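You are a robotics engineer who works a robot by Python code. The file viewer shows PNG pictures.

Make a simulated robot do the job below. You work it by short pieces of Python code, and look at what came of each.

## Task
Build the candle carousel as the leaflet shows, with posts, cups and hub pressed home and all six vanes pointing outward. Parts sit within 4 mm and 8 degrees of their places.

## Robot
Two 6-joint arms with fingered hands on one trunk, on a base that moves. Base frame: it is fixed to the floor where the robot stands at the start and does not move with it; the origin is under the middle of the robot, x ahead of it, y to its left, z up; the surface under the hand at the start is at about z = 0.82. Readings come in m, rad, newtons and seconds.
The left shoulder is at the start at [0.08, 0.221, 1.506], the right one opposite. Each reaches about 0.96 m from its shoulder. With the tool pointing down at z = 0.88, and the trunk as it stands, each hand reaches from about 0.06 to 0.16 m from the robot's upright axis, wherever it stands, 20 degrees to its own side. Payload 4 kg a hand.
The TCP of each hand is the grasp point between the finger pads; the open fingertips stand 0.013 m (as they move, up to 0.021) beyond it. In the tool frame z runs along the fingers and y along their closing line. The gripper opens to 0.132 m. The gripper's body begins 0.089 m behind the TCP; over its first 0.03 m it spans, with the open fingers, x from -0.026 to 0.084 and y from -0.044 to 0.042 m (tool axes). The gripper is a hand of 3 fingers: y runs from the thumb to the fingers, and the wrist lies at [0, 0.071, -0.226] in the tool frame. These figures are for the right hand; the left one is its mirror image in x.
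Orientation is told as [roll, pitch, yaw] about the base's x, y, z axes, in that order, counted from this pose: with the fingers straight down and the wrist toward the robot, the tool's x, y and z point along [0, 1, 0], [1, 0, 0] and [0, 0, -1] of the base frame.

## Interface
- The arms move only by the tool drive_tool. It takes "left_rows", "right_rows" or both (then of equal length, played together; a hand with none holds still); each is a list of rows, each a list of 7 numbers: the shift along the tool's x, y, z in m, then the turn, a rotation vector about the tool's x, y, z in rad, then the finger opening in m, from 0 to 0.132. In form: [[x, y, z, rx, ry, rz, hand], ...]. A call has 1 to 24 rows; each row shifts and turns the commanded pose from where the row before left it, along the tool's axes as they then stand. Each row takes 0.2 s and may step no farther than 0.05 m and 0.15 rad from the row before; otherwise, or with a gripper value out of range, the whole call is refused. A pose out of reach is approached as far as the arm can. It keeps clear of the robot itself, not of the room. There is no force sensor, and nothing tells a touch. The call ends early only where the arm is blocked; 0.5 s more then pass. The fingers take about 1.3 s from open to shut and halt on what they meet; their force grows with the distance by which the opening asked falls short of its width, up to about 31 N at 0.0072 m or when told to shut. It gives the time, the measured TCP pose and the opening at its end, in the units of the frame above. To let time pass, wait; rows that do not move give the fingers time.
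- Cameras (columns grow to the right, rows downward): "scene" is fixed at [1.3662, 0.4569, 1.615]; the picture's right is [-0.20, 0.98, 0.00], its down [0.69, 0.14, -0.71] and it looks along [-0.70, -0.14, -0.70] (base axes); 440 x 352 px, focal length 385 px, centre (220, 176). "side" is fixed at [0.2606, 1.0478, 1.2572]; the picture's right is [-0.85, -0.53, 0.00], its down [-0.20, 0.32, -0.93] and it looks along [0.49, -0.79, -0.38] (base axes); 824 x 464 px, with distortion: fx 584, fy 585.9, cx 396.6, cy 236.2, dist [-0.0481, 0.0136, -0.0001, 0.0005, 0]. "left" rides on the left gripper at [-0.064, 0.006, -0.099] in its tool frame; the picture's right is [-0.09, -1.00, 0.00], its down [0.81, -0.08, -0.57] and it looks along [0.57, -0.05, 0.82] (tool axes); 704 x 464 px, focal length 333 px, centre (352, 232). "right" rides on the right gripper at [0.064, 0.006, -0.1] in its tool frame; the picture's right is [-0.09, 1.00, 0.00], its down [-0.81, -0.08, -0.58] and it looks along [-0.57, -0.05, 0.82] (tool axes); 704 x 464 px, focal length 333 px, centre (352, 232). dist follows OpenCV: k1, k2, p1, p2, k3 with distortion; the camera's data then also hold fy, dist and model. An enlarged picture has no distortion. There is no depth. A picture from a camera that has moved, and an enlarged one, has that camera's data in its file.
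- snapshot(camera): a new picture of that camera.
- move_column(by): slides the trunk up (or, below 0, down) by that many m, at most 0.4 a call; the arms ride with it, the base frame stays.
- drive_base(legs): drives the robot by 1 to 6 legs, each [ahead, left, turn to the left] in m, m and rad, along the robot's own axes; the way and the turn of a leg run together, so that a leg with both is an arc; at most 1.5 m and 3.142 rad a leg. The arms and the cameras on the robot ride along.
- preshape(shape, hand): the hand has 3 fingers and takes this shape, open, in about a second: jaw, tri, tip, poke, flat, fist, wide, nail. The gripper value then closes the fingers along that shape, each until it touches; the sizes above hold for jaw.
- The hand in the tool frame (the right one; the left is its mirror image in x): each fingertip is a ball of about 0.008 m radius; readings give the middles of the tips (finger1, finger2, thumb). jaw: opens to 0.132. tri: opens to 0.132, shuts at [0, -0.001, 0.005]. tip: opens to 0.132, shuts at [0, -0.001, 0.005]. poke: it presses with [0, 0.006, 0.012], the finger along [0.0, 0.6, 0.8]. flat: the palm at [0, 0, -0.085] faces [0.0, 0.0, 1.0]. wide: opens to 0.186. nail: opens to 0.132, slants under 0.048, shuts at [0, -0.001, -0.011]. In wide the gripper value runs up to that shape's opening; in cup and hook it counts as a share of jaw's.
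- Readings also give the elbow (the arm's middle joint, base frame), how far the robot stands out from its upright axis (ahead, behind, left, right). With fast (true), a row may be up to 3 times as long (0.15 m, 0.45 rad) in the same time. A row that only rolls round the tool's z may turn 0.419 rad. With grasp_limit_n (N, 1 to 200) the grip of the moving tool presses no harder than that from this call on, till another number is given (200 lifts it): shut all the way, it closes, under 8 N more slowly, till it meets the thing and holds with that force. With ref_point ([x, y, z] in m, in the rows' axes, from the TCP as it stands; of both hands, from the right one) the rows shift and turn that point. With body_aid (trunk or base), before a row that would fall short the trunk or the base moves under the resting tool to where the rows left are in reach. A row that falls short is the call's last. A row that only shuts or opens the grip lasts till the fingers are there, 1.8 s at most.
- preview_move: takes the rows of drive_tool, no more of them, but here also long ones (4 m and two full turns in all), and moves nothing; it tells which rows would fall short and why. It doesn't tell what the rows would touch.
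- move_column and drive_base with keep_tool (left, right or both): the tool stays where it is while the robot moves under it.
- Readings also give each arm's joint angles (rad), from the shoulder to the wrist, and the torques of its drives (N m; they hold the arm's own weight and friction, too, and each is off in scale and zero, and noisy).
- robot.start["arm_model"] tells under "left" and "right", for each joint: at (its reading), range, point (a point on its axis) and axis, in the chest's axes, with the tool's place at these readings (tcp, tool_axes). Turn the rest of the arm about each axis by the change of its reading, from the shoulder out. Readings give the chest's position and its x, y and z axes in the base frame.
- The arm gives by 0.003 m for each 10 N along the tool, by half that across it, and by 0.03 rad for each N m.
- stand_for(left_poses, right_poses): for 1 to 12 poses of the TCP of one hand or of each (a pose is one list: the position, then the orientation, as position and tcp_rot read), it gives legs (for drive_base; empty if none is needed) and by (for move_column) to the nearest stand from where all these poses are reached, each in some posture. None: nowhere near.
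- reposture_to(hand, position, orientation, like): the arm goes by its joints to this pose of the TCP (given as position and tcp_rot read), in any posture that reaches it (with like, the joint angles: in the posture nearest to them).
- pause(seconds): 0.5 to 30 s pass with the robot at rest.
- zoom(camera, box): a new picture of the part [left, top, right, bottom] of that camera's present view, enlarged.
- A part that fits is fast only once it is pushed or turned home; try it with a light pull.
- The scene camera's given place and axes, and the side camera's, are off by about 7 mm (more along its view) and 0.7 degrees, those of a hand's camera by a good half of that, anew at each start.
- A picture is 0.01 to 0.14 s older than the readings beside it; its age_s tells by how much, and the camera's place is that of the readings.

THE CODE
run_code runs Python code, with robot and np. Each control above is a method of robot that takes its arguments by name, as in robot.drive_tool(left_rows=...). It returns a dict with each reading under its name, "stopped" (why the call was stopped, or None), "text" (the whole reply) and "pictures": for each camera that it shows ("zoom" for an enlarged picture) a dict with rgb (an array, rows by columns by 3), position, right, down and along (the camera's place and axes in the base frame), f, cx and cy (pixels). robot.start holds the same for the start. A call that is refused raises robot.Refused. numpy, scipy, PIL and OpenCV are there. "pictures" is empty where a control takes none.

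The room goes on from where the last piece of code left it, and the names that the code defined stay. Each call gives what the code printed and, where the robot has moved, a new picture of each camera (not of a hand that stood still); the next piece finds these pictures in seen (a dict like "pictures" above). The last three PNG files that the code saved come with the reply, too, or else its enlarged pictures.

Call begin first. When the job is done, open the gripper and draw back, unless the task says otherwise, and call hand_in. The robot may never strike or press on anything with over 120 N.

Request:
begin()

```text
The code runs in /workdir/runs/start0.
time_s: 0.0
left_position: [0.7283, 0.2209, 0.9865]
left_tcp_rot: [0.0, -0.498, -0.001]
left_opening: 0.1322
left_shape: jaw
left_fingertips: [[-0.0125, 0.0739, 0.0052], [0.0118, 0.0742, 0.0049], [0.0, -0.075, 0.0031]]
left_joint angles: [0.0, 0.639, 0.0, 1.028, 0.0, -1.862, 0.0]
left_joint torques: [0.86, 21.34, -0.73, 6.56, -0.05, 0.0, 0.05]
left_elbow: [0.3326, 0.2211, 1.2283]
right_position: [0.6579, -0.09, 0.9856]
right_tcp_rot: [0.0, 0.001, -0.001]
right_opening: 0.132
right_shape: jaw
right_fingertips: [[0.012, 0.0743, 0.0047], [-0.012, 0.0737, 0.0056], [0.0, -0.0754, 0.0037]]
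right_joint angles: [-0.202, 0.984, 0.0, 0.353, 0.143, -2.019, 0.218]
right_joint torques: [1.41, 22.17, 1.78, 4.69, 0.36, -0.38, -0.24]
right_elbow: [0.4071, -0.1542, 1.3296]
trunk travel left (down, up): [-0.758, 0.082]
robot x, y, heading: [0.0016, -0.0038, 0.001]
stands out: [0.807, 0.29, 0.293, 0.305]
chest position: [0.0052, 0.0014, 1.5052]
chest axes: [[1.0, 0.0, -0.0039], [0.0, 1.0, -0.0004], [0.0039, 0.0004, 1.0]]
at 0 s; pictures: scene, right, left, side
```

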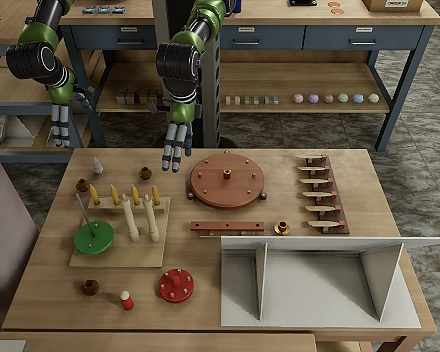

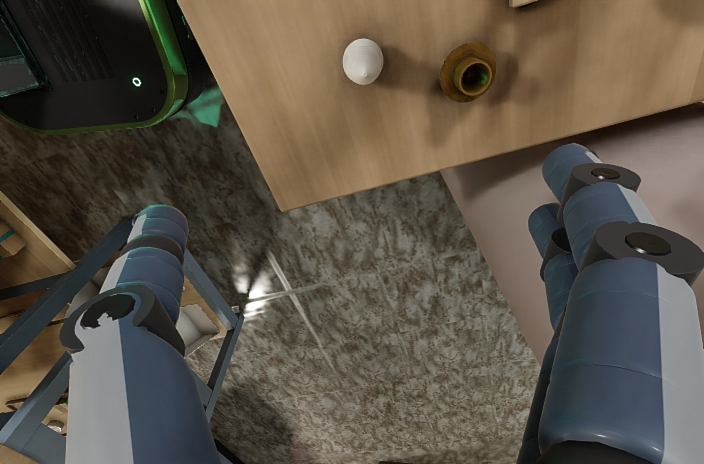

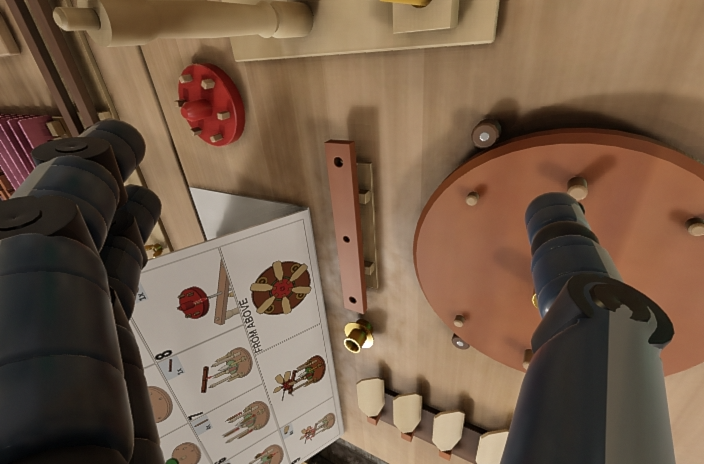

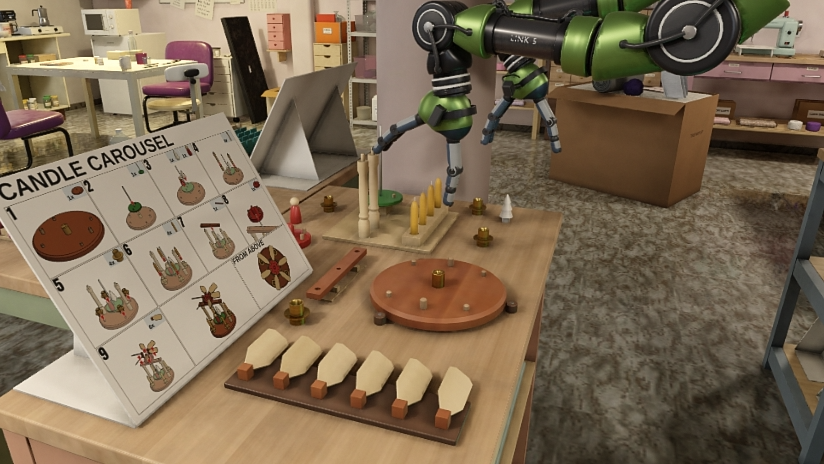

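```python
from PIL import Image
import json
def save(p,name):
    Image.fromarray(p['rgb']).save(name)
r=robot.zoom(camera='side',box=[0,110,320,430]); save(r['pictures']['zoom'],'z1.png')
print(r['text'])
print(r['pictures']['zoom'].keys(), r['pictures']['zoom']['rgb'].shape)
print(robot.start.keys())
print(robot.start['arm_model'])
for k,v in robot.start['pictures'].items(): print(k,{a:b for a,b in v.items() if a!='rgb'})
```

```text
1.41 times; it has an f, cx and cy of its own
dict_keys(['position', 'right', 'down', 'along', 'f', 'cx', 'cy', 'age_s', 'rgb']) (460, 824, 3)
dict_keys(['stopped', 'text', 'time_s', 'left_position', 'left_tcp_rot', 'left_opening', 'left_shape', 'left_fingertips', 'left_joint angles', 'left_joint torques', 'left_elbow', 'right_position', 'right_tcp_rot', 'right_opening', 'right_shape', 'right_fingertips', 'right_joint angles', 'right_joint torques', 'right_elbow', 'trunk travel left (down, up)', 'robot x, y, heading', 'stands out', 'chest position', 'chest axes', 'pictures', 'arm_model'])
{'left': {'at': [0.0, 0.63792, 0.0, 1.02852, -0.00017, -1.86192, -0.00052], 'range': [[-1.8675, 1.8675], [-1.15192, 2.16421], [0.0, 0.0], [0.03491, 2.56563], [-2.86234, 2.86234], [-2.00713, 2.00713], [-3.00197, 3.00197]], 'point': [[0.0738, 0.2202, 0.1041], [0.0742, 0.2202, 0.0005], [0.1415, 0.2203, -0.0896], [0.3291, 0.2203, -0.2771], [0.4417, 0.2203, -0.304], [0.6732, 0.2203, -0.2808], [0.6598, 0.2203, -0.3496]], 'axis': [[-0.0039, -0.0004, 1.0], [0.0, -1.0, -0.0004], [0.0, 0.0, 0.0], [0.0, -1.0, -0.0004], [-0.995, 0.0001, -0.0995], [0.0, -1.0, -0.0006], [0.1902, -0.0005, 0.9817]], 'slides': [False, False, False, False, False, False, False], 'tcp': [0.7208, 0.2204, -0.5124], 'tool_axes': [[0.0005, 1.0, 0.0005], [0.8743, -0.0007, 0.4853], [0.4853, 0.0001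, -0.8743]]}, 'right': {'at': [-0.20211, 0.98437, 0.0, 0.35308, 0.14312, -2.01935, 0.21834], 'range': [[-1.8675, 1.8675], [-1.15192, 2.16421], [0.0, 0.0], [0.03491, 2.56563], [-2.86234, 2.86234], [-2.00713, 2.00713], [-3.00197, 3.00197]], 'point': [[0.0738, -0.2215, 0.104], [0.0742, -0.2214, 0.0003], [0.1662, -0.2026, -0.0616], [0.4014, -0.1545, -0.1743], [0.4973, -0.1348, -0.2361], [0.7192, -0.0894, -0.2891], [0.6745, -0.0894, -0.3429]], 'axis': [[0.0039, 0.0004, -1.0], [0.2007, -0.9796, 0.0004], [0.0, 0.0, 0.0], [0.2007, -0.9796, 0.0004], [0.954, 0.1954, -0.2275], [0.1669, -0.9762, -0.1386], [-0.6382, 0.0002, -0.7699]], 'slides': [False, False, False, False, False, False, False], 'tcp': [0.6499, -0.0893, -0.5151], 'tool_axes': [[-0.0001, 1.0, 0.0003], [1.0, 0.0001, 0.006], [0.006, 0.0003, -1.0]]}}
scene {'position': array([1.3662, 0.4569, 1.615 ]), 'right': array([-0.204,  0.979,  0.   ]), 'down': array([ 0.6886,  0.1435, -0.7108]), 'along': array([-0.6958, -0.145 , -0.7034]), 'f': 385.2, 'cx': 220.0, 'cy': 176.0, 'age_s': 0.03}
right {'position': array([ 0.663 , -0.0246,  1.0844]), 'right': array([ 9.956e-01, -9.380e-02, -3.000e-04]), 'down': array([-0.0766, -0.8144,  0.5753]), 'along': array([-0.0542, -0.5728, -0.818 ]), 'f': 332.9, 'cx': 352.0, 'cy': 232.0, 'age_s': 0.028}
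left {'position': array([0.6865, 0.157 , 1.0786]), 'right': array([-0.8736, -0.0936, -0.4776]), 'down': array([-0.3426,  0.8152,  0.4669]), 'along': array([ 0.3456,  0.5715, -0.7442]), 'f': 332.9, 'cx': 352.0, 'cy': 232.0, 'age_s': 0.036}
side {'position': array([0.2606, 1.0478, 1.2572]), 'right': array([-0.8511, -0.525 ,  0.    ]), 'down': array([-0.198 ,  0.3209, -0.9262]), 'along': array([ 0.4863, -0.7882, -0.3771]), 'f': 584.0, 'cx': 396.6, 'cy': 236.2, 'fy': 585.9, 'dist': array([-0.0481,  0.0136, -0.0001,  0.0005,  0.    ]), 'model': 'radial', 'age_s': 0.046}
at 0 s; pictures: z1.png
```

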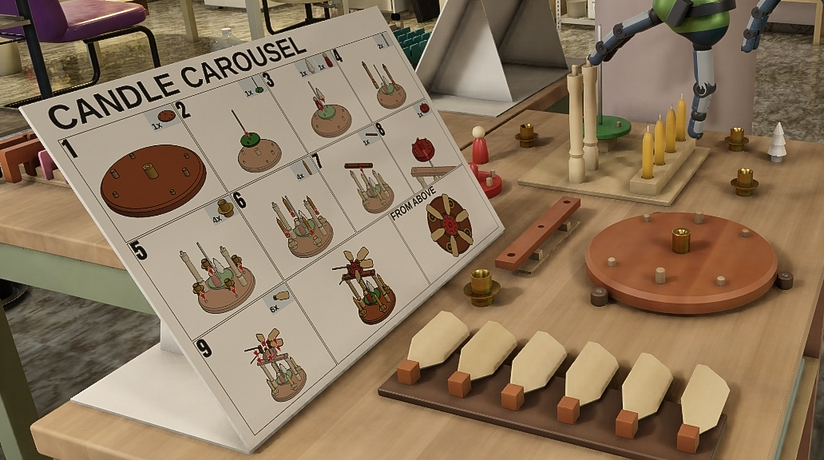

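```python
def zoom(cam,box,name=None):
    r=robot.zoom(camera=cam,box=box); p=r['pictures']['zoom']
    if name: save(p,name)
    return p
zoom('side',[70,160,190,250],'z1.png')
zoom('side',[150,130,270,220],'z2.png')
zoom('side',[70,235,210,340],'z3.png')
```

```text
at 0 s; pictures: z1.png, z2.png, z3.png
```

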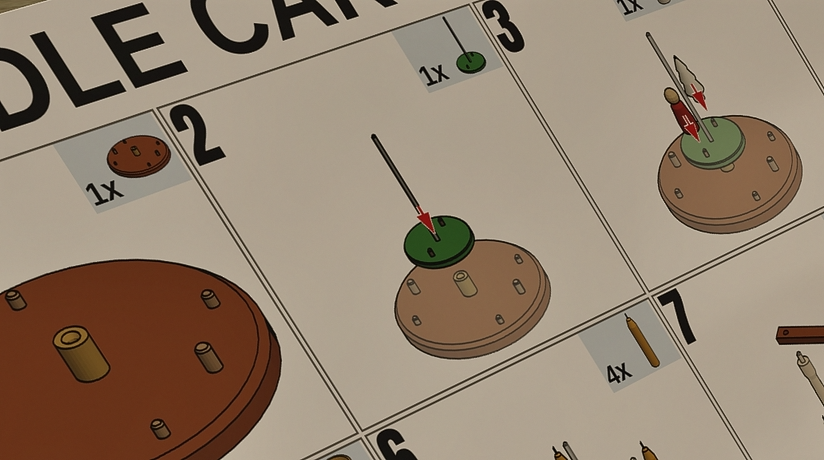

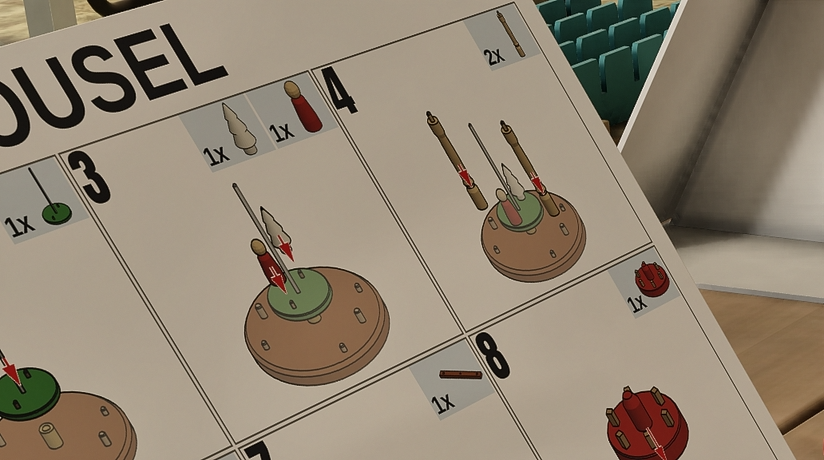

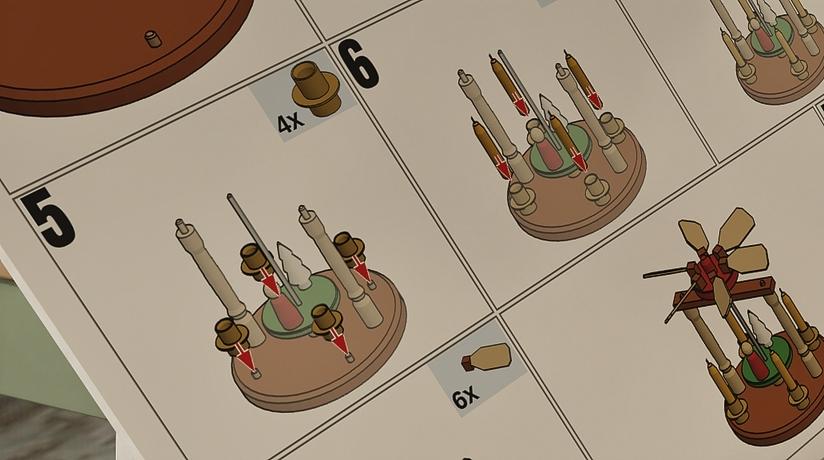

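```python
zoom('side',[180,175,310,290],'z1.png')
zoom('side',[100,300,220,400],'z2.png')
zoom('side',[170,240,300,345],'z3.png')
```

```text
at 0 s; pictures: z1.png, z2.png, z3.png
```

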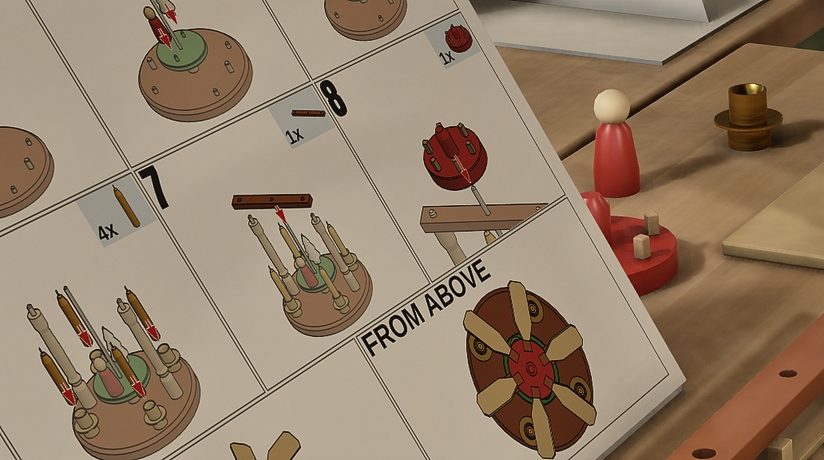

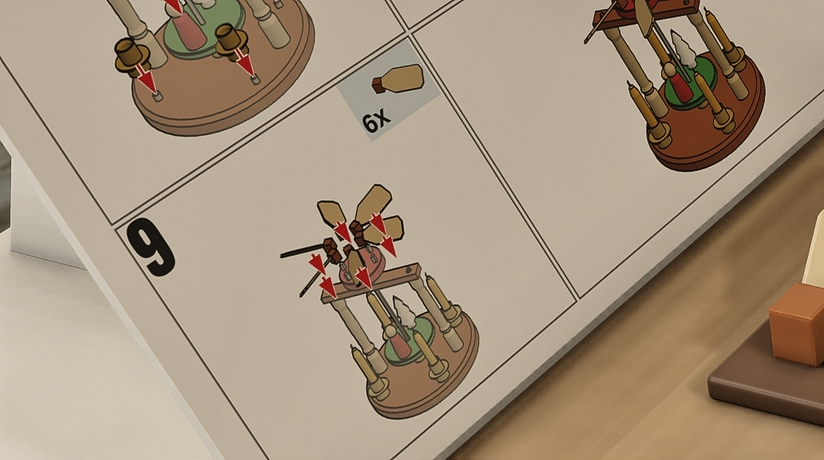

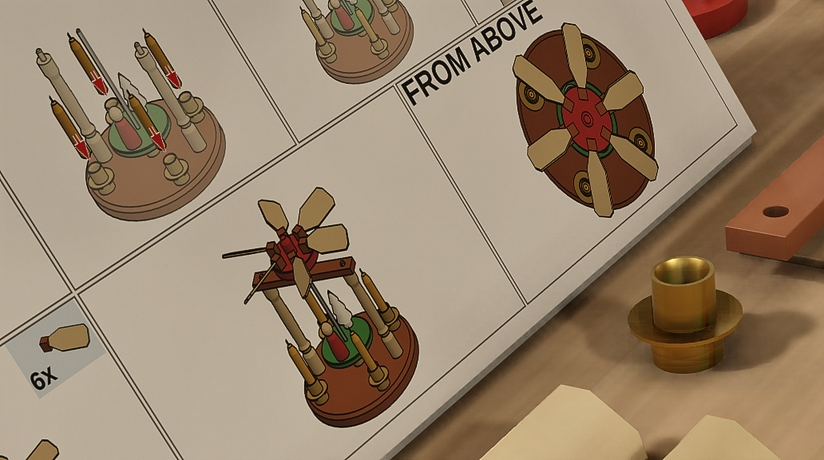

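```python
zoom('side',[280,140,530,280],'z1.png')
zoom('scene',[50,140,210,320],'z2.png')
zoom('scene',[180,135,360,260],'z3.png')
```

```text
at 0 s; pictures: z1.png, z2.png, z3.png
```

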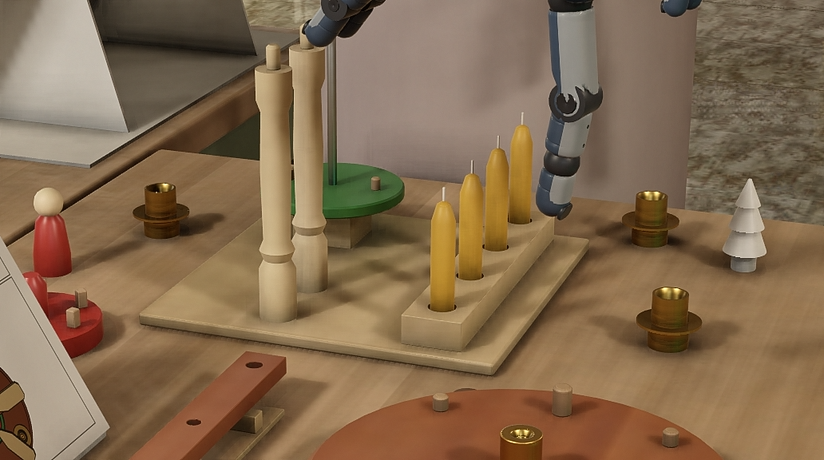

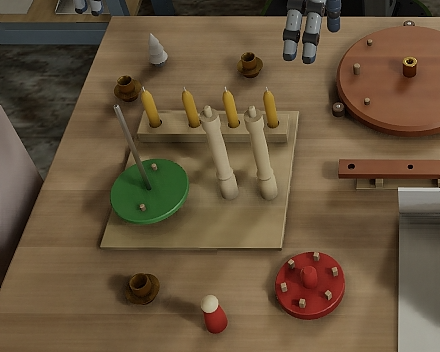

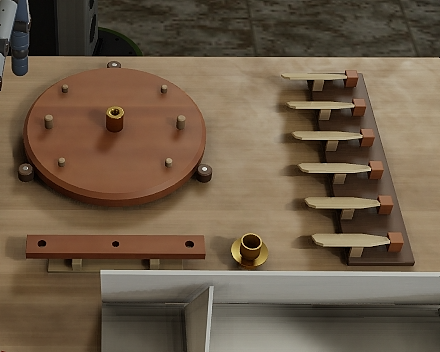

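```python
import time, cv2, pickle
from scipy.spatial.transform import Rotation as Rot
from scipy.optimize import least_squares
np.set_printoptions(precision=4,suppress=True,linewidth=150)
R0=np.array([[0,1,0],[1,0,0],[0,0,-1.]]).T
def rpy2R(r): return Rot.from_euler('xyz',r).as_matrix()@R0
def R2rpy(R): return Rot.from_matrix(R@R0.T).as_euler('xyz')
def ray(p,u,v):
    if 'dist' in p and p.get('dist') is not None:
        K=np.array([[p['f'],0,p['cx']],[0,p['fy'],p['cy']],[0,0,1]])
        x,y=cv2.undistortPoints(np.array([[[u,v]]],float),K,np.array(p['dist']))[0,0]
    else: x,y=(u-p['cx'])/p['f'],(v-p['cy'])/p['f']
    d=x*np.array(p['right'])+y*np.array(p['down'])+np.array(p['along'])
    return np.array(p['position']),d/np.linalg.norm(d)
def onz(p,u,v,z):
    o,d=ray(p,u,v); return o+d*(z-o[2])/d[2]
def tri(rays):
    A=np.zeros((3,3));b=np.zeros(3)
    for o,d in rays:
        M=np.eye(3)-np.outer(d,d);A+=M;b+=M@o
    X=np.linalg.solve(A,b)
    return X,[np.linalg.norm(np.cross(X-o,d)) for o,d in rays]
S=robot.start['pictures']
sc,sd=S['scene'],S['side']
for n,a,b in [('bush',(227,171.5),(438,272)),('tree tip',(96,157),(507,194)),('fig head',(125,296),(295,202)),('cupA',(283,226),(296,302)),('cupB',(145,170),(484,229)),('cupC',(82,183),(478,199)),('cupD',(89,285),(329,198)),('post1 top',(145.5,196),(362.5,155)),('post2 top',(124,196),(372,152))]:
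    print(n,*tri([ray(sc,*a),ray(sd,*b)]))
for n,a in [('tabl',(70,148)),('tab2',(367,149)),('tab3',(2,330)),('tab4',(436,330)),('hub',(175,287)),('disc',(94,238)),('bar',(227,226)),('vane0',(324,157)),('vane5',(341,223))]:
    print(n,onz(sc,*a,0.82),onz(sc,*a,0.84))
```

```text
bush [0.6244 0.326  0.8767] [np.float64(0.008482012349886771), np.float64(0.008482012349886662)]
tree tip [ 0.6604 -0.0388  0.8945] [np.float64(0.008190258381367783), np.float64(0.00819025838136774)]
fig head [1.0271 0.1901 0.8758] [np.float64(0.0071589453871937405), np.float64(0.0071589453871940155)]
cupA [0.7645 0.4937 0.86  ] [np.float64(0.006450476492083156), np.float64(0.006450476492082932)]
cupB [0.6507 0.0961 0.8638] [np.float64(0.0068003698462449), np.float64(0.006800369846244882)]
cupC [ 0.7323 -0.0549  0.864 ] [np.float64(0.005272686569750065), np.float64(0.0052726865697499585)]
cupD [1.0119 0.0987 0.8612] [np.float64(0.006776537379669082), np.float64(0.006776537379668941)]
post1 top [0.8564 0.1905 0.9976] [np.float64(0.007343316572009907), np.float64(0.0073433165720098465)]
post2 top [0.8648 0.145  0.9939] [np.float64(0.009193374318289383), np.float64(0.009193374318289458)]
tabl [ 0.5533 -0.1977  0.82  ] [ 0.5737 -0.1813  0.84  ]
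tab2 [0.3664 0.7227 0.82  ] [0.3916 0.716  0.84  ]
tab3 [ 1.1206 -0.0597  0.82  ] [ 1.1268 -0.0467  0.84  ]
tab4 [0.9356 0.8283 0.82  ] [0.9464 0.8189 0.84  ]
hub [0.9517 0.2661 0.82  ] [0.9621 0.2709 0.84  ]
disc [0.8624 0.0271 0.82  ] [0.8751 0.0379 0.84  ]
bar [0.7566 0.3484 0.82  ] [0.7719 0.3511 0.84  ]
vane0 [0.4326 0.5904 0.82  ] [0.4561 0.5871 0.84  ]
vane5 [0.6862 0.638  0.82  ] [0.7033 0.6335 0.84  ]
at 0 s; pictures: none, as the robot has not moved
```

```python
AM=robot.start['arm_model']
def fk_chest(side,q):
    m=AM[side]; R=np.eye(3); t=np.zeros(3); pts=[]
    for i in range(7):
        a=np.array(m['axis'][i]); p=np.array(m['point'][i])
        pts.append(R@p+t)
        if np.linalg.norm(a)<0.5: continue
        a=a/np.linalg.norm(a)
        Ri=Rot.from_rotvec(a*(q[i]-m['at'][i])).as_matrix()
        t=t+R@(p-Ri@p); R=R@Ri
    T=np.array(m['tool_axes']).T
    U,_,Vt=np.linalg.svd(T);T=U@Vt
    return R@np.array(m['tcp'])+t, R@T, pts
IDX=[0,1,3,4,5,6]
def ik(side,p,R,chest=(0.005,0,1.505),head=0,q0=None,margin=0.03):
    Rc=Rot.from_euler('z',head).as_matrix()
    pc=Rc.T@(np.array(p)-np.array(chest)); Rr=Rc.T@R
    rg=np.array(AM[side]['range'])[IDX]
    def f(x):
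        q=np.zeros(7);q[IDX]=x
        a,B,_=fk_chest(side,q)
        return np.r_[a-pc,0.2*Rot.from_matrix(B@Rr.T).as_rotvec()]
    if q0 is None: q0=AM[side]['at']
    x0=np.clip(np.array(q0)[IDX],rg[:,0]+margin+1e-3,rg[:,1]-margin-1e-3)
    s=least_squares(f,x0,bounds=(rg[:,0]+margin,rg[:,1]-margin),max_nfev=60)
    q=np.zeros(7);q[IDX]=s.x
    return q,np.linalg.norm(s.fun)
t=time.time()
for side,sg in (('left',1),):
  for cz in (1.58,1.505,1.4,1.3):
    print('chest z',cz)
    for x in (0.3,0.4,0.5,0.6,0.7,0.8,0.9):
        s=''
        for yaw in (-150,-120,-90,-60,-30,0,30,60,90,120,150):
            q0=np.array(AM[side]['at']);q0[6]=np.radians(yaw); q0[5]=-1.4
            q,e=ik(side,[x,0.22,0.88],rpy2R([0,0,np.radians(yaw)]),chest=(0,0,cz),q0=q0)
            s+=' ok ' if e<1e-3 else ' -- '
        print(x,s)
print(time.time()-t)
zoom('side',[360,0,580,220],'z1.png')
zoom('scene',[130,30,240,180],'z2.png')
```

```text
chest z 1.58
0.3  ok  ok  ok  ok  --  --  --  ok  ok  ok  ok 
0.4  ok  ok  ok  ok  --  --  --  ok  ok  ok  ok 
0.5  ok  ok  ok  ok  ok  ok  ok  ok  ok  ok  ok 
0.6  ok  ok  ok  --  --  --  --  --  ok  ok  ok 
0.7  --  --  --  --  --  --  --  --  --  --  -- 
0.8  --  --  --  --  --  --  --  --  --  --  -- 
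0.9  --  --  --  --  --  --  --  --  --  --  -- 
chest z 1.505
0.3  ok  ok  ok  --  --  --  --  --  ok  ok  ok 
0.4  ok  ok  ok  --  --  --  --  --  ok  ok  ok 
0.5  ok  ok  ok  ok  --  --  --  ok  ok  ok  ok 
0.6  ok  ok  ok  ok  ok  ok  ok  ok  ok  ok  ok 
0.7  ok  ok  --  --  --  --  --  --  --  ok  ok 
0.8  --  --  --  --  --  --  --  --  --  --  -- 
0.9  --  --  --  --  --  --  --  --  --  --  -- 
chest z 1.4
0.3  ok  ok  --  --  --  --  --  --  --  ok  ok 
0.4  ok  ok  ok  --  --  --  --  --  ok  ok  ok 
0.5  ok  ok  ok  --  --  --  --  --  ok  ok  ok 
0.6  ok  ok  ok  --  --  --  --  --  ok  ok  ok 
0.7  ok  ok  ok  --  --  --  --  --  ok  ok  ok 
0.8  --  --  --  --  --  --  --  --  --  --  -- 
0.9  --  --  --  --  --  --  --  --  --  --  -- 
chest z 1.3
0.3  --  --  --  --  --  --  --  --  --  --  -- 
0.4  ok  ok  --  --  --  --  --  --  --  ok  ok 
0.5  ok  ok  --  --  --  --  --  --  --  ok  ok 
0.6  ok  ok  --  --  --  --  --  --  --  ok  ok 
0.7  ok  ok  ok  --  --  --  --  --  ok  ok  ok 
0.8  ok  ok  --  --  --  --  --  --  --  ok  ok 
0.9  --  --  --  --  --  --  --  --  --  --  -- 
4.97336483001709
at 0 s; pictures: z1.png, z2.png
```

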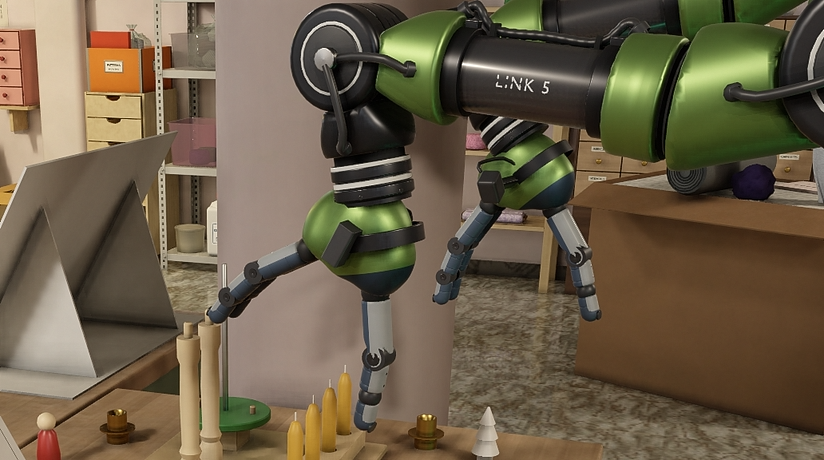

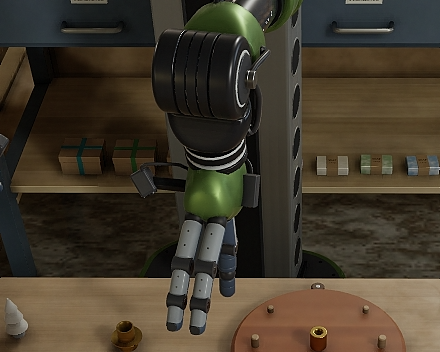

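```python
rp=S['right']
for z in (0.1,0.2,0.3,0.4):
    print(z,[onz(rp,u,v,z)[:2] for u,v in ((150,0),(185,70),(180,110),(140,128),(20,130))])
print('table corner',onz(rp,281,211,0.82),onz(rp,178,0,0.82),onz(rp,700,103,0.82))
LAST=[robot.start]
def upd(r):
    LAST[0]=r
    if r.get('stopped'): print('STOPPED:',r['stopped'])
    return r
def pose(side,r=None):
    r=r or LAST[0]
    return np.array(r[side+'_position']),rpy2R(r[side+'_tcp_rot'])
r=upd(robot.move_column(by=0.075)); print(r['text'])
for sh in ('tri','tip','nail','jaw'):
    r=upd(robot.preshape(shape=sh,hand='right')); print(sh,r['right_opening'],r['right_fingertips'])
    for o in (0.06,0.03,0.015,0.0):
        r=upd(robot.drive_tool(right_rows=[[0,0,0,0,0,0,o]])); print('  ',o,r['right_opening'],r['right_fingertips'],r['right_position'],r['right_tcp_rot'])
print(r['text']); print(r['pictures'].keys())
```

```text
0.1 [array([0.1744, 0.0171]), array([ 0.2   , -0.1407]), array([ 0.1457, -0.2408]), array([ 0.0075, -0.2798]), array([-0.3508, -0.2521])]
0.2 [array([0.224 , 0.0129]), array([ 0.247 , -0.1289]), array([ 0.1983, -0.2188]), array([ 0.074 , -0.2539]), array([-0.2478, -0.229 ])]
0.3 [array([0.2737, 0.0087]), array([ 0.294 , -0.1171]), array([ 0.2508, -0.1968]), array([ 0.1406, -0.228 ]), array([-0.1448, -0.2059])]
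0.4 [array([0.3233, 0.0044]), array([ 0.3411, -0.1053]), array([ 0.3034, -0.1749]), array([ 0.2072, -0.2021]), array([-0.0418, -0.1828])]
table corner [ 0.582  -0.1798  0.82  ] [ 0.5499 -0.0151  0.82  ] [ 0.9211 -0.1148  0.82  ]
time_s: 1.7
left_position: [0.7284, 0.2218, 1.0618]
left_tcp_rot: [0.0, -0.498, 0.0]
left_opening: 0.1322
left_shape: jaw
left_fingertips: [[-0.0125, 0.0739, 0.0052], [0.0118, 0.0742, 0.0049], [0.0, -0.075, 0.0031]]
left_joint angles: [0.0, 0.639, 0.0, 1.031, 0.0, -1.866, -0.002]
left_joint torques: [0.65, 21.88, -1.14, 6.4, -0.13, -0.15, -0.09]
left_elbow: [0.3329, 0.2195, 1.3002]
right_position: [0.6589, -0.0889, 1.0591]
right_tcp_rot: [-0.002, 0.003, -0.001]
right_opening: 0.132
right_shape: jaw
right_fingertips: [[0.012, 0.0743, 0.0047], [-0.012, 0.0737, 0.0056], [0.0, -0.0754, 0.0037]]
right_joint angles: [-0.202, 0.988, 0.0, 0.347, 0.143, -2.018, 0.218]
right_joint torques: [0.8, 20.58, 1.69, 5.69, 0.34, -0.42, -0.1]
right_elbow: [0.4078, -0.1569, 1.4043]
trunk travel left (down, up): [-0.833, 0.007]
robot x, y, heading: [0.0016, -0.0038, 0.001]
stands out: [0.808, 0.29, 0.293, 0.305]
chest position: [0.0065, 0.0005, 1.5788]
chest axes: [[1.0, 0.0, -0.0041], [0.0, 1.0, -0.0004], [0.0041, 0.0004, 1.0]]
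tri 0.132 [[0.012, 0.0743, 0.0047], [-0.012, 0.0737, 0.0056], [0.0, -0.0754, 0.0037]]
   0.06 0.0585 [[0.0123, 0.0365, 0.0059], [-0.0121, 0.0372, 0.0061], [-0.0007, -0.0391, 0.0043]] [0.6588, -0.0889, 1.0594] [-0.002, 0.001, -0.001]
   0.03 0.0289 [[0.012, 0.0215, 0.0052], [-0.0123, 0.0221, 0.0051], [0.0, -0.0238, 0.0035]] [0.6588, -0.0889, 1.0594] [-0.002, 0.001, -0.001]
   0.015 0.0147 [[0.0116, 0.0148, 0.0047], [-0.0123, 0.0147, 0.0053], [-0.0002, -0.0163, 0.004]] [0.6588, -0.0889, 1.0594] [-0.002, 0.001, -0.001]
   0.0 0.0 [[0.0122, -0.0004, 0.0033], [-0.0118, -0.0002, 0.0023], [-0.0003, 0.0008, -0.0013]] [0.6588, -0.0889, 1.0595] [-0.002, 0.001, -0.001]
tip 0.1308 [[0.0114, 0.0708, 0.0063], [-0.0127, 0.0707, 0.0055], [-0.0002, -0.07, 0.0053]]
   0.06 0.0595 [[0.0119, 0.0366, 0.005], [-0.0116, 0.0365, 0.0051], [0.0004, -0.0395, 0.0036]] [0.6588, -0.0889, 1.0594] [-0.002, 0.001, -0.001]
   0.03 0.0301 [[0.012, 0.0224, 0.0042], [-0.0114, 0.0222, 0.0056], [-0.0001, -0.0238, 0.0044]] [0.6588, -0.0889, 1.0594] [-0.002, 0.001, -0.001]
   0.015 0.0141 [[0.012, 0.0156, 0.0054], [-0.0119, 0.0148, 0.0048], [0.0002, -0.0153, 0.0045]] [0.6588, -0.0889, 1.0594] [-0.002, 0.001, -0.001]
   0.0 0.0 [[0.0112, 0.0008, 0.002], [-0.0121, 0.0015, 0.0022], [0.0004, 0.0025, -0.0002]] [0.6588, -0.0889, 1.0594] [-0.002, 0.001, -0.001]
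nail 0.1295 [[0.0116, 0.0677, 0.0075], [-0.0113, 0.0679, 0.0073], [0.0, -0.0677, 0.0064]]
   0.06 0.0597 [[0.0116, 0.0378, -0.0028], [-0.0121, 0.0366, -0.0031], [0.0002, -0.0375, -0.0034]] [0.6588, -0.0889, 1.0595] [-0.002, 0.001, -0.001]
   0.03 0.0286 [[0.0117, 0.0232, -0.0104], [-0.0115, 0.0234, -0.0104], [-0.0008, -0.0233, -0.0119]] [0.6588, -0.0889, 1.0595] [-0.002, 0.001, -0.001]
   0.015 0.0148 [[0.0124, 0.0148, -0.0117], [-0.0119, 0.0151, -0.0109], [0.0003, -0.0161, -0.0126]] [0.6588, -0.0889, 1.0594] [-0.002, 0.001, -0.001]
   0.0 0.0002 [[0.0121, 0.0008, -0.0146], [-0.0118, 0.0011, -0.0138], [0.0005, -0.0003, -0.0173]] [0.6588, -0.0889, 1.0595] [-0.002, 0.001, -0.001]
jaw 0.1317 [[0.0117, 0.067, 0.0084], [-0.0124, 0.0669, 0.0079], [-0.0003, -0.072, 0.0057]]
   0.06 0.0603 [[0.0122, 0.0382, 0.0045], [-0.0124, 0.0385, 0.0048], [-0.0003, -0.0391, 0.0042]] [0.6588, -0.0889, 1.0595] [-0.002, 0.001, -0.001]
   0.03 0.0294 [[0.0119, 0.0223, 0.0054], [-0.0123, 0.022, 0.0053], [-0.0005, -0.0237, 0.0038]] [0.6588, -0.0889, 1.0594] [-0.002, 0.001, -0.001]
   0.015 0.0136 [[0.0123, 0.0144, 0.0049], [-0.0121, 0.015, 0.0046], [0.0003, -0.0156, 0.0041]] [0.6588, -0.0889, 1.0595] [-0.002, 0.001, -0.001]
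   0.0 0.0001 [[0.0121, 0.0002, 0.0026], [-0.012, 0.0006, 0.0037], [-0.0001, 0.002, -0.0011]] [0.6588, -0.0889, 1.0595] [-0.002, 0.001, -0.001]
time_s: 30.4
left_position: [0.728, 0.2218, 1.0622]
left_tcp_rot: [0.0, -0.498, 0.0]
left_opening: 0.1322
left_shape: jaw
left_fingertips: [[-0.0125, 0.0739, 0.0052], [0.0118, 0.0742, 0.0049], [0.0, -0.075, 0.0031]]
left_joint angles: [0.0, 0.637, 0.0, 1.031, 0.0, -1.868, -0.002]
left_joint torques: [1.24, 21.31, -1.15, 5.84, -0.12, -0.09, 0.07]
left_elbow: [0.3329, 0.2195, 1.3002]
right_position: [0.6588, -0.0889, 1.0595]
right_tcp_rot: [-0.002, 0.001, -0.001]
right_opening: 0.0001
right_shape: jaw
right_fingertips: [[0.0121, 0.0002, 0.0026], [-0.012, 0.0006, 0.0037], [-0.0001, 0.002, -0.0011]]
right_joint angles: [-0.202, 0.988, 0.0, 0.347, 0.143, -2.018, 0.218]
right_joint torques: [1.25, 21.77, 1.57, 5.4, 0.36, -0.4, -0.23]
right_elbow: [0.4078, -0.1569, 1.4043]
right joints allow a turn about the tool's z of: [0.175, -3.142]
trunk travel left (down, up): [-0.833, 0.007]
robot x, y, heading: [0.0016, -0.0038, 0.001]
stands out: [0.807, 0.29, 0.293, 0.305]
chest position: [0.0062, 0.0004, 1.5789]
chest axes: [[1.0, 0.0, -0.0039], [0.0, 1.0, -0.0004], [0.0039, 0.0004, 1.0]]
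dict_keys([])
at 30 s; pictures: scene, right, left, side
```

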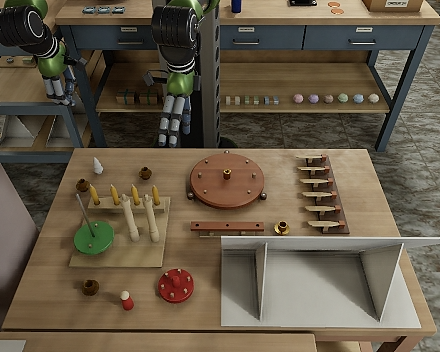

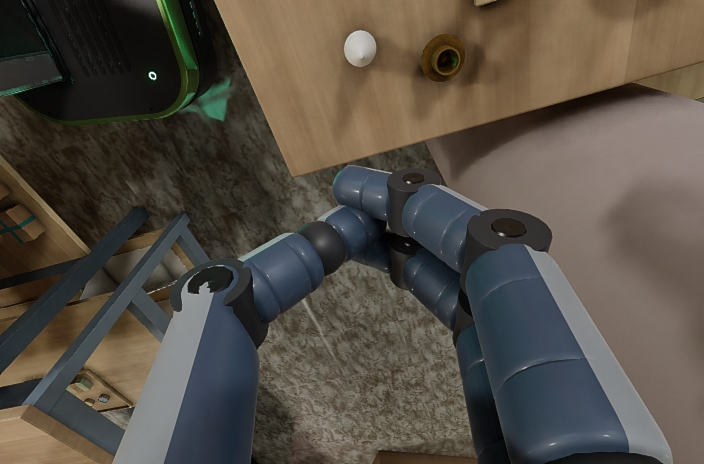

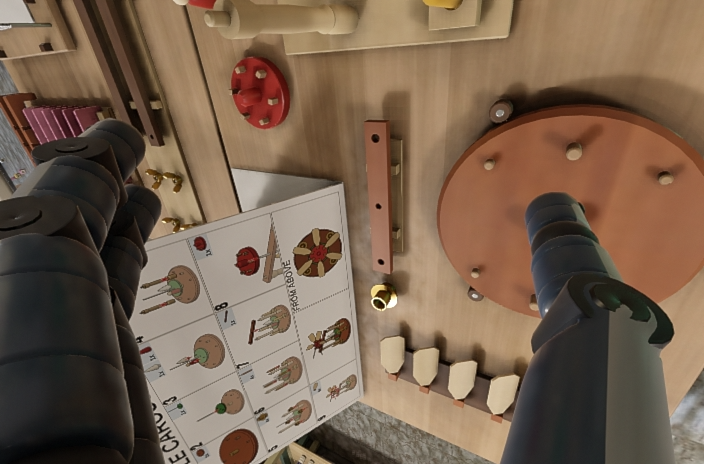

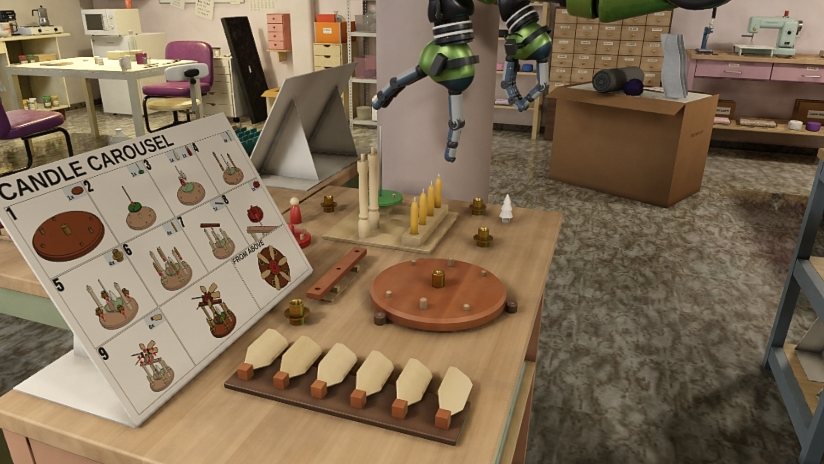

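```python
from scipy.spatial.transform import Slerp
CMD={}; OPEN={'left':0.132,'right':0.0}
def sync(side=None):
    for s in ([side] if side else ['left','right']): CMD[s]=pose(s)
sync()
def chest():
    r=LAST[0]; ax=np.array(r['chest axes'])
    return np.array(r['chest position']),np.arctan2(ax[0][1],ax[0][0])
def interp(p0,Ra,p1,Rb,step=0.03,astep=0.1,nmin=1):
    rv=Rot.from_matrix(Ra.T@Rb).as_rotvec()
    n=max(nmin,int(np.ceil(max(np.linalg.norm(p1-p0)/step,np.linalg.norm(rv)/astep)-1e-9)))
    return [(p0+(p1-p0)*k/n,Ra@Rot.from_rotvec(rv*k/n).as_matrix()) for k in range(1,n+1)]
def mkpath(side,wps,step=0.03,astep=0.1,start=None):
    p,R=start or CMD[side]; out=[]
    for p1,R1 in wps:
        p1=p if p1 is None else np.array(p1,float); R1=R if R1 is None else R1
        out+=interp(p,R,p1,R1,step,astep); p,R=p1,R1
    return out
def check(side,path,ch=None,q=None,verbose=False):
    c,h=ch or chest(); q=np.array(LAST[0][side+'_joint angles']) if q is None else q; worst=0; jump=0
    for i,(p,R) in enumerate(path):
        q1,e=ik(side,p,R,c,h,q,margin=0.0); jump=max(jump,np.abs(q1-q).max()); q=q1; worst=max(worst,e)
        if verbose: print(i,p,np.degrees(R2rpy(R)).round(0),q.round(2),round(e,4))
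    return worst,jump,q
def rows_of(side,path,op):
    p,R=CMD[side]; rows=[]
    for p1,R1 in path:
        rows.append([*map(float,R.T@(p1-p)),*map(float,Rot.from_matrix(R.T@R1).as_rotvec()),float(op)]); p,R=p1,R1
    return rows
def err(side):
    p,R=pose(side); return (p-CMD[side][0])*1000, np.degrees(Rot.from_matrix(R@CMD[side][1].T).as_rotvec())
def run(side,path,op=None,quiet=False,**kw):
    if op is not None: OPEN[side]=op
    for i in range(0,len(path),24):
        part=path[i:i+24]
        r=upd(robot.drive_tool(**{side+'_rows':rows_of(side,part,OPEN[side])},**kw))
        CMD[side]=part[-1]
        if r.get('stopped'):
            print(r['text']); print('err',*err(side)); sync(side); raise RuntimeError('stopped')
    if not quiet: print(side,'at',pose(side)[0],'err mm/deg',*[e.round(2) for e in err(side)],'open',r[side+'_opening'])
    return r
def go(side,*wps,op=None,step=0.03,astep=0.1,quiet=False,force=False,**kw):
    path=mkpath(side,wps,step,astep)
    w,j,q=check(side,path)
    if (w>0.002 or j>0.6) and not force:
        check(side,path,verbose=True); raise RuntimeError(f'path not ok {w} {j}')
    return run(side,path,op,quiet,**kw)
def grip(side,op,**kw):
    return run(side,[CMD[side]],op,**kw)
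def RR(yaw,tilt=0,pitch=0,h=0.0):
    # yaw (deg) about z, then tilt about tool y, pitch about tool x
    return rpy2R([0,0,np.radians(yaw)+h])@Rot.from_euler('YX',np.radians([tilt,pitch])).as_matrix()
for side,sg in (('right',1),('left',-1)):
    p,R=CMD[side]
    path=mkpath(side,[(p+[-0.02,0,0.08],rpy2R([0,-0.7,0])),([0.55,-0.22*sg,1.16],rpy2R([0,-0.8,0])),([0.5,-0.25*sg,1.16],rpy2R([0,-0.5,0])@Rot.from_euler('z',-sg*2.0).as_matrix())],step=0.05,astep=0.15)
    print(check(side,path,verbose=True))
```

```text
0 [ 0.6548 -0.0889  1.0755] [-0. -8. -0.] [-0.21  0.95  0.    0.44  0.12 -2.01  0.24] 0.0224
1 [ 0.6508 -0.0889  1.0915] [ -0. -16.  -0.] [-0.23  0.59  0.    1.12  0.11 -2.01  0.28] 0.0402
2 [ 0.6468 -0.0889  1.1075] [ -0. -24.  -0.] [-0.25  0.45  0.    1.41  0.07 -2.01  0.28] 0.0318
3 [ 0.6428 -0.0889  1.1235] [ -0. -32.  -0.] [-0.26  0.38  0.    1.57  0.04 -2.01  0.28] 0.0189
4 [ 0.6388 -0.0889  1.1395] [  0. -40.  -0.] [-0.28  0.33  0.    1.69 -0.   -2.01  0.28] 0.0042
5 [ 0.6166 -0.1217  1.1446] [  0. -42.   0.] [-0.22  0.24  0.    1.83 -0.01 -2.01  0.22] 0.0078
6 [ 0.5944 -0.1545  1.1498] [  0. -43.   0.] [-0.16  0.15  0.    1.95 -0.01 -2.01  0.16] 0.0094
7 [ 0.5722 -0.1872  1.1549] [  0. -44.   0.] [-0.09  0.07  0.    2.05 -0.01 -2.01  0.08] 0.0096
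8 [ 0.55 -0.22  1.16] [  0. -46.   0.] [-0.    0.01  0.    2.14 -0.   -2.01  0.  ] 0.0087
9 [ 0.5464 -0.2221  1.16  ] [ -7. -45.  11.] [-0.01 -0.    0.    2.14 -0.09 -2.01 -0.15] 0.0105
10 [ 0.5429 -0.2243  1.16  ] [-13. -42.  22.] [-0.02 -0.    0.    2.15 -0.17 -2.01 -0.3 ] 0.0106
11 [ 0.5393 -0.2264  1.16  ] [-18. -39.  32.] [-0.03 -0.    0.    2.16 -0.26 -2.01 -0.46] 0.009
12 [ 0.5357 -0.2286  1.16  ] [-23. -36.  42.] [-0.04  0.    0.    2.16 -0.34 -2.01 -0.61] 0.0058
13 [ 0.5321 -0.2307  1.16  ] [-26. -32.  50.] [-0.06  0.01  0.    2.16 -0.42 -2.01 -0.76] 0.0009
14 [ 0.5286 -0.2329  1.16  ] [-29. -27.  58.] [-0.07 -0.    0.    2.17 -0.49 -1.97 -0.9 ] 0.0
15 [ 0.525 -0.235  1.16 ] [-31. -22.  65.] [-0.08 -0.02  0.    2.18 -0.55 -1.92 -1.03] 0.0
16 [ 0.5214 -0.2371  1.16  ] [-32. -18.  72.] [-0.09 -0.03  0.    2.19 -0.6  -1.86 -1.15] 0.0
17 [ 0.5179 -0.2393  1.16  ] [-33. -13.  79.] [-0.1  -0.05  0.    2.21 -0.64 -1.79 -1.28] 0.0
18 [ 0.5143 -0.2414  1.16  ] [-32.  -8.  85.] [-0.11 -0.07  0.    2.22 -0.68 -1.72 -1.39] 0.0
19 [ 0.5107 -0.2436  1.16  ] [-32.  -3.  92.] [-0.12 -0.1   0.    2.23 -0.7  -1.64 -1.51] 0.0
20 [ 0.5071 -0.2457  1.16  ] [-31.   2.  98.] [-0.12 -0.12  0.    2.25 -0.72 -1.56 -1.62] 0.0
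21 [ 0.5036 -0.2479  1.16  ] [-29.   7. 105.] [-0.12 -0.15  0.    2.26 -0.73 -1.48 -1.73] 0.0
22 [ 0.5  -0.25  1.16] [-26.  12. 112.] [-0.12 -0.17  0.    2.27 -0.73 -1.39 -1.84] 0.0
(np.float64(0.04022502159350568), np.float64(0.6821242449530326), array([-0.123 , -0.174 ,  0.    ,  2.2728, -0.7268, -1.3927, -1.8441]))
0 [0.718  0.2218 1.1022] [  0. -34.   0.] [ 0.    0.55  0.    1.27  0.   -1.92 -0.  ] 0.0
1 [0.708  0.2218 1.1422] [  0. -40.   0.] [ 0.    0.47  0.    1.49  0.   -1.96 -0.  ] 0.0
2 [0.6685 0.2213 1.1467] [  0. -42.   0.] [ 0.    0.36  0.    1.67  0.   -2.01 -0.  ] 0.0006
3 [0.629  0.2209 1.1511] [  0. -43.   0.] [ 0.    0.23  0.    1.85  0.   -2.01 -0.  ] 0.0058
4 [0.5895 0.2205 1.1555] [  0. -44.   0.] [-0.    0.12  0.    2.    0.   -2.01  0.  ] 0.0083
5 [0.55 0.22 1.16] [  0. -46.   0.] [-0.    0.01  0.    2.14  0.   -2.01  0.  ] 0.0086
6 [0.5464 0.2221 1.16  ] [  7. -45. -11.] [-0.01  0.    0.    2.14 -0.08 -2.01 -0.15] 0.0105
7 [0.5429 0.2243 1.16  ] [ 13. -42. -22.] [-0.02 -0.    0.    2.15 -0.17 -2.01 -0.3 ] 0.0106
8 [0.5393 0.2264 1.16  ] [ 18. -39. -32.] [-0.03 -0.    0.    2.16 -0.25 -2.01 -0.46] 0.009
9 [0.5357 0.2286 1.16  ] [ 23. -36. -42.] [-0.04  0.    0.    2.16 -0.34 -2.01 -0.61] 0.0057
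10 [0.5321 0.2307 1.16  ] [ 26. -32. -50.] [-0.06  0.01  0.    2.16 -0.42 -2.01 -0.76] 0.0008
11 [0.5286 0.2329 1.16  ] [ 29. -27. -58.] [-0.07 -0.    0.    2.17 -0.49 -1.97 -0.9 ] 0.0
12 [0.525 0.235 1.16 ] [ 31. -22. -65.] [-0.08 -0.02  0.    2.18 -0.55 -1.92 -1.03] 0.0
13 [0.5214 0.2371 1.16  ] [ 32. -18. -72.] [-0.09 -0.03  0.    2.19 -0.6  -1.86 -1.15] 0.0
14 [0.5179 0.2393 1.16  ] [ 33. -13. -79.] [-0.1  -0.05  0.    2.21 -0.64 -1.79 -1.28] 0.0
15 [0.5143 0.2414 1.16  ] [ 32.  -8. -85.] [-0.11 -0.07  0.    2.22 -0.68 -1.72 -1.39] 0.0
16 [0.5107 0.2436 1.16  ] [ 32.  -3. -92.] [-0.11 -0.1   0.    2.23 -0.7  -1.64 -1.51] 0.0
17 [0.5071 0.2457 1.16  ] [ 31.   2. -98.] [-0.12 -0.12  0.    2.25 -0.72 -1.56 -1.62] 0.0
18 [0.5036 0.2479 1.16  ] [  29.    7. -105.] [-0.12 -0.15  0.    2.26 -0.73 -1.48 -1.73] 0.0
19 [0.5  0.25 1.16] [  26.   12. -112.] [-0.12 -0.17  0.    2.27 -0.73 -1.39 -1.84] 0.0
(np.float64(0.010574498651758562), np.float64(0.24321075934469238), array([-0.1221, -0.1749,  0.    ,  2.2728, -0.7256, -1.3919, -1.8437]))
at 30 s; pictures: none, as the robot has not moved
```

```python
def fk(side,q,ch=None):
    c,h=ch or chest(); Rc=Rot.from_euler('z',h).as_matrix()
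    a,B,pts=fk_chest(side,q)
    return Rc@a+c,Rc@B,[Rc@x+c for x in pts]
def qnow(side): return np.array(LAST[0][side+'_joint angles'])
def ikbest(side,p,R,ch=None,qref=None,margin=0.02,allsol=False):
    c,h=ch or chest(); qref=qnow(side) if qref is None else qref
    sols=[]
    starts=[qref]+[np.array([0,0.4,0,1.3,a,-1.3,b]) for a,b in ((0,0),(0.5,1.5),(-0.5,-1.5),(0.3,2.6),(-0.3,-2.6))]
    for s in starts:
        q,e=ik(side,p,R,c,h,s,margin)
        if e<5e-4 and not any(np.abs(q-x).max()<0.02 for x in sols): sols.append(q)
    sols.sort(key=lambda q:np.abs(q-qref).sum())
    if allsol: return sols
    return sols[0] if sols else None
def jpath(side,qs,pend=None,step=0.035,astep=0.12):
    # joint-space path through qs, as tool poses
    q=qnow(side); P=[]; 
    for q1 in qs:
        for s in np.linspace(0,1,61)[1:]:
            qq=q+(q1-q)*s; P.append(fk(side,qq)[:2])
        q=q1
    p0,Ra=fk(side,qnow(side))[:2]; d0=CMD[side][0]-p0; r0=Rot.from_matrix(CMD[side][1]@Ra.T).as_rotvec()
    out=[]; lp,lR=CMD[side]; n=len(P)
    P=[(p+d0*(1-(i+1)/n),Rot.from_rotvec(r0*(1-(i+1)/n)).as_matrix()@R) for i,(p,R) in enumerate(P)]
    if pend is not None: P[-1]=pend
    for i,(p,R) in enumerate(P):
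        if i==n-1: out.append((p,R)); break
        pn,Rn=P[i+1]
        if np.linalg.norm(pn-lp)>step or Rot.from_matrix(lR.T@Rn).magnitude()>astep:
            out.append((p,R)); lp,lR=p,R
    return out
def showpath(path,k=2):
    for p,R in path[::k]+[path[-1]]: print(p.round(3),np.degrees(R2rpy(R)).round(0))
PP={}
for side,sg in (('right',1),('left',-1)):
    q=ikbest(side,[0.5,-0.25*sg,1.14],RR(130*sg)); print(q)
    PP[side]=jpath(side,[q]); showpath(PP[side])
```

```text
[-0.0671  0.0793  0.      2.0718 -0.5494 -1.6772 -2.3975]
[ 0.666 -0.088  1.056] [ 2. -2.  4.]
[ 0.678 -0.086  1.051] [ 5. -8. 11.]
[ 0.686 -0.085  1.049] [  8. -13.  20.]
[ 0.689 -0.086  1.049] [  8. -17.  28.]
[ 0.688 -0.088  1.051] [  7. -21.  37.]
[ 0.683 -0.093  1.055] [  6. -25.  47.]
[ 0.674 -0.099  1.059] [  3. -27.  57.]
[ 0.662 -0.108  1.064] [ -0. -27.  68.]
[ 0.646 -0.119  1.07 ] [ -4. -26.  78.]
[ 0.628 -0.133  1.076] [ -6. -24.  88.]
[ 0.608 -0.15   1.084] [ -8. -21.  97.]
[ 0.587 -0.169  1.092] [ -8. -17. 106.]
[ 0.552 -0.201  1.109] [ -7. -10. 117.]
[ 0.513 -0.237  1.131] [ -2.  -2. 127.]
[ 0.5  -0.25  1.14] [ -0.   0. 130.]
[-0.0662  0.0784  0.      2.0721 -0.5482 -1.6767 -2.3975]
[0.728 0.217 1.064] [  0. -30.  -5.]
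[0.725 0.209 1.069] [  1. -32. -14.]
[0.719 0.201 1.073] [  3. -33. -24.]
[0.71  0.193 1.078] [  6. -34. -35.]
[0.698 0.188 1.082] [  9. -34. -45.]
[0.685 0.183 1.086] [ 11. -33. -56.]
[0.661 0.181 1.092] [ 14. -30. -70.]
[0.633 0.183 1.097] [ 16. -25. -84.]
[0.604 0.19  1.104] [ 15. -19. -96.]
[0.573 0.203 1.111] [  13.  -13. -107.]
[0.541 0.22  1.121] [   9.   -7. -117.]
[0.51  0.242 1.135] [   2.   -2. -127.]
[0.5  0.25 1.14] [   0.    0. -130.]
at 30 s; pictures: none, as the robot has not moved
```

```python
run('right',PP['right'],op=0.09)
r=run('left',PP['left'],op=0.09); print(r['text'])
```

```text
right at [ 0.4961 -0.251   1.1434] err mm/deg [-3.9 -1.   3.4] [0.17 0.07 0.  ] open 0.0894
left at [0.5015 0.249  1.1405] err mm/deg [ 1.5 -1.   0.5] [-0.18  0.15 -0.35] open 0.0899
time_s: 43.8
left_position: [0.5015, 0.249, 1.1405]
left_tcp_rot: [0.0, -0.004, -2.275]
left_opening: 0.0899
left_shape: jaw
left_fingertips: [[-0.0119, 0.0528, 0.0046], [0.0117, 0.0527, 0.0047], [0.0, -0.0539, 0.0036]]
left_joint angles: [-0.07, 0.082, 0.0, 2.08, -0.546, -1.682, -2.402]
left_joint torques: [1.12, 11.36, -1.78, 5.91, -0.5, 0.39, 0.03]
left_elbow: [0.1457, 0.2149, 1.2085]
right_position: [0.4958, -0.251, 1.1435]
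right_tcp_rot: [0.001, -0.003, 2.267]
right_opening: 0.0894
right_shape: jaw
right_fingertips: [[0.0123, 0.0527, 0.0048], [-0.0118, 0.0519, 0.0044], [-0.0004, -0.0535, 0.0046]]
right_joint angles: [-0.065, 0.072, 0.0, 2.1, -0.548, -1.688, -2.407]
right_joint torques: [1.35, 8.02, 2.32, 5.87, -0.07, 0.51, -0.37]
right_elbow: [0.1442, -0.2159, 1.2084]
left joints allow a turn about the tool's z of: [0.524, -0.524]
trunk travel left (down, up): [-0.833, 0.007]
robot x, y, heading: [0.0016, -0.0038, 0.001]
stands out: [0.559, 0.29, 0.314, 0.317]
chest position: [0.0041, 0.0007, 1.58]
chest axes: [[1.0, 0.0, -0.0019], [0.0, 1.0, 0.0], [0.0019, 0.0, 1.0]]
at 44 s; pictures: scene, right, left, side
```

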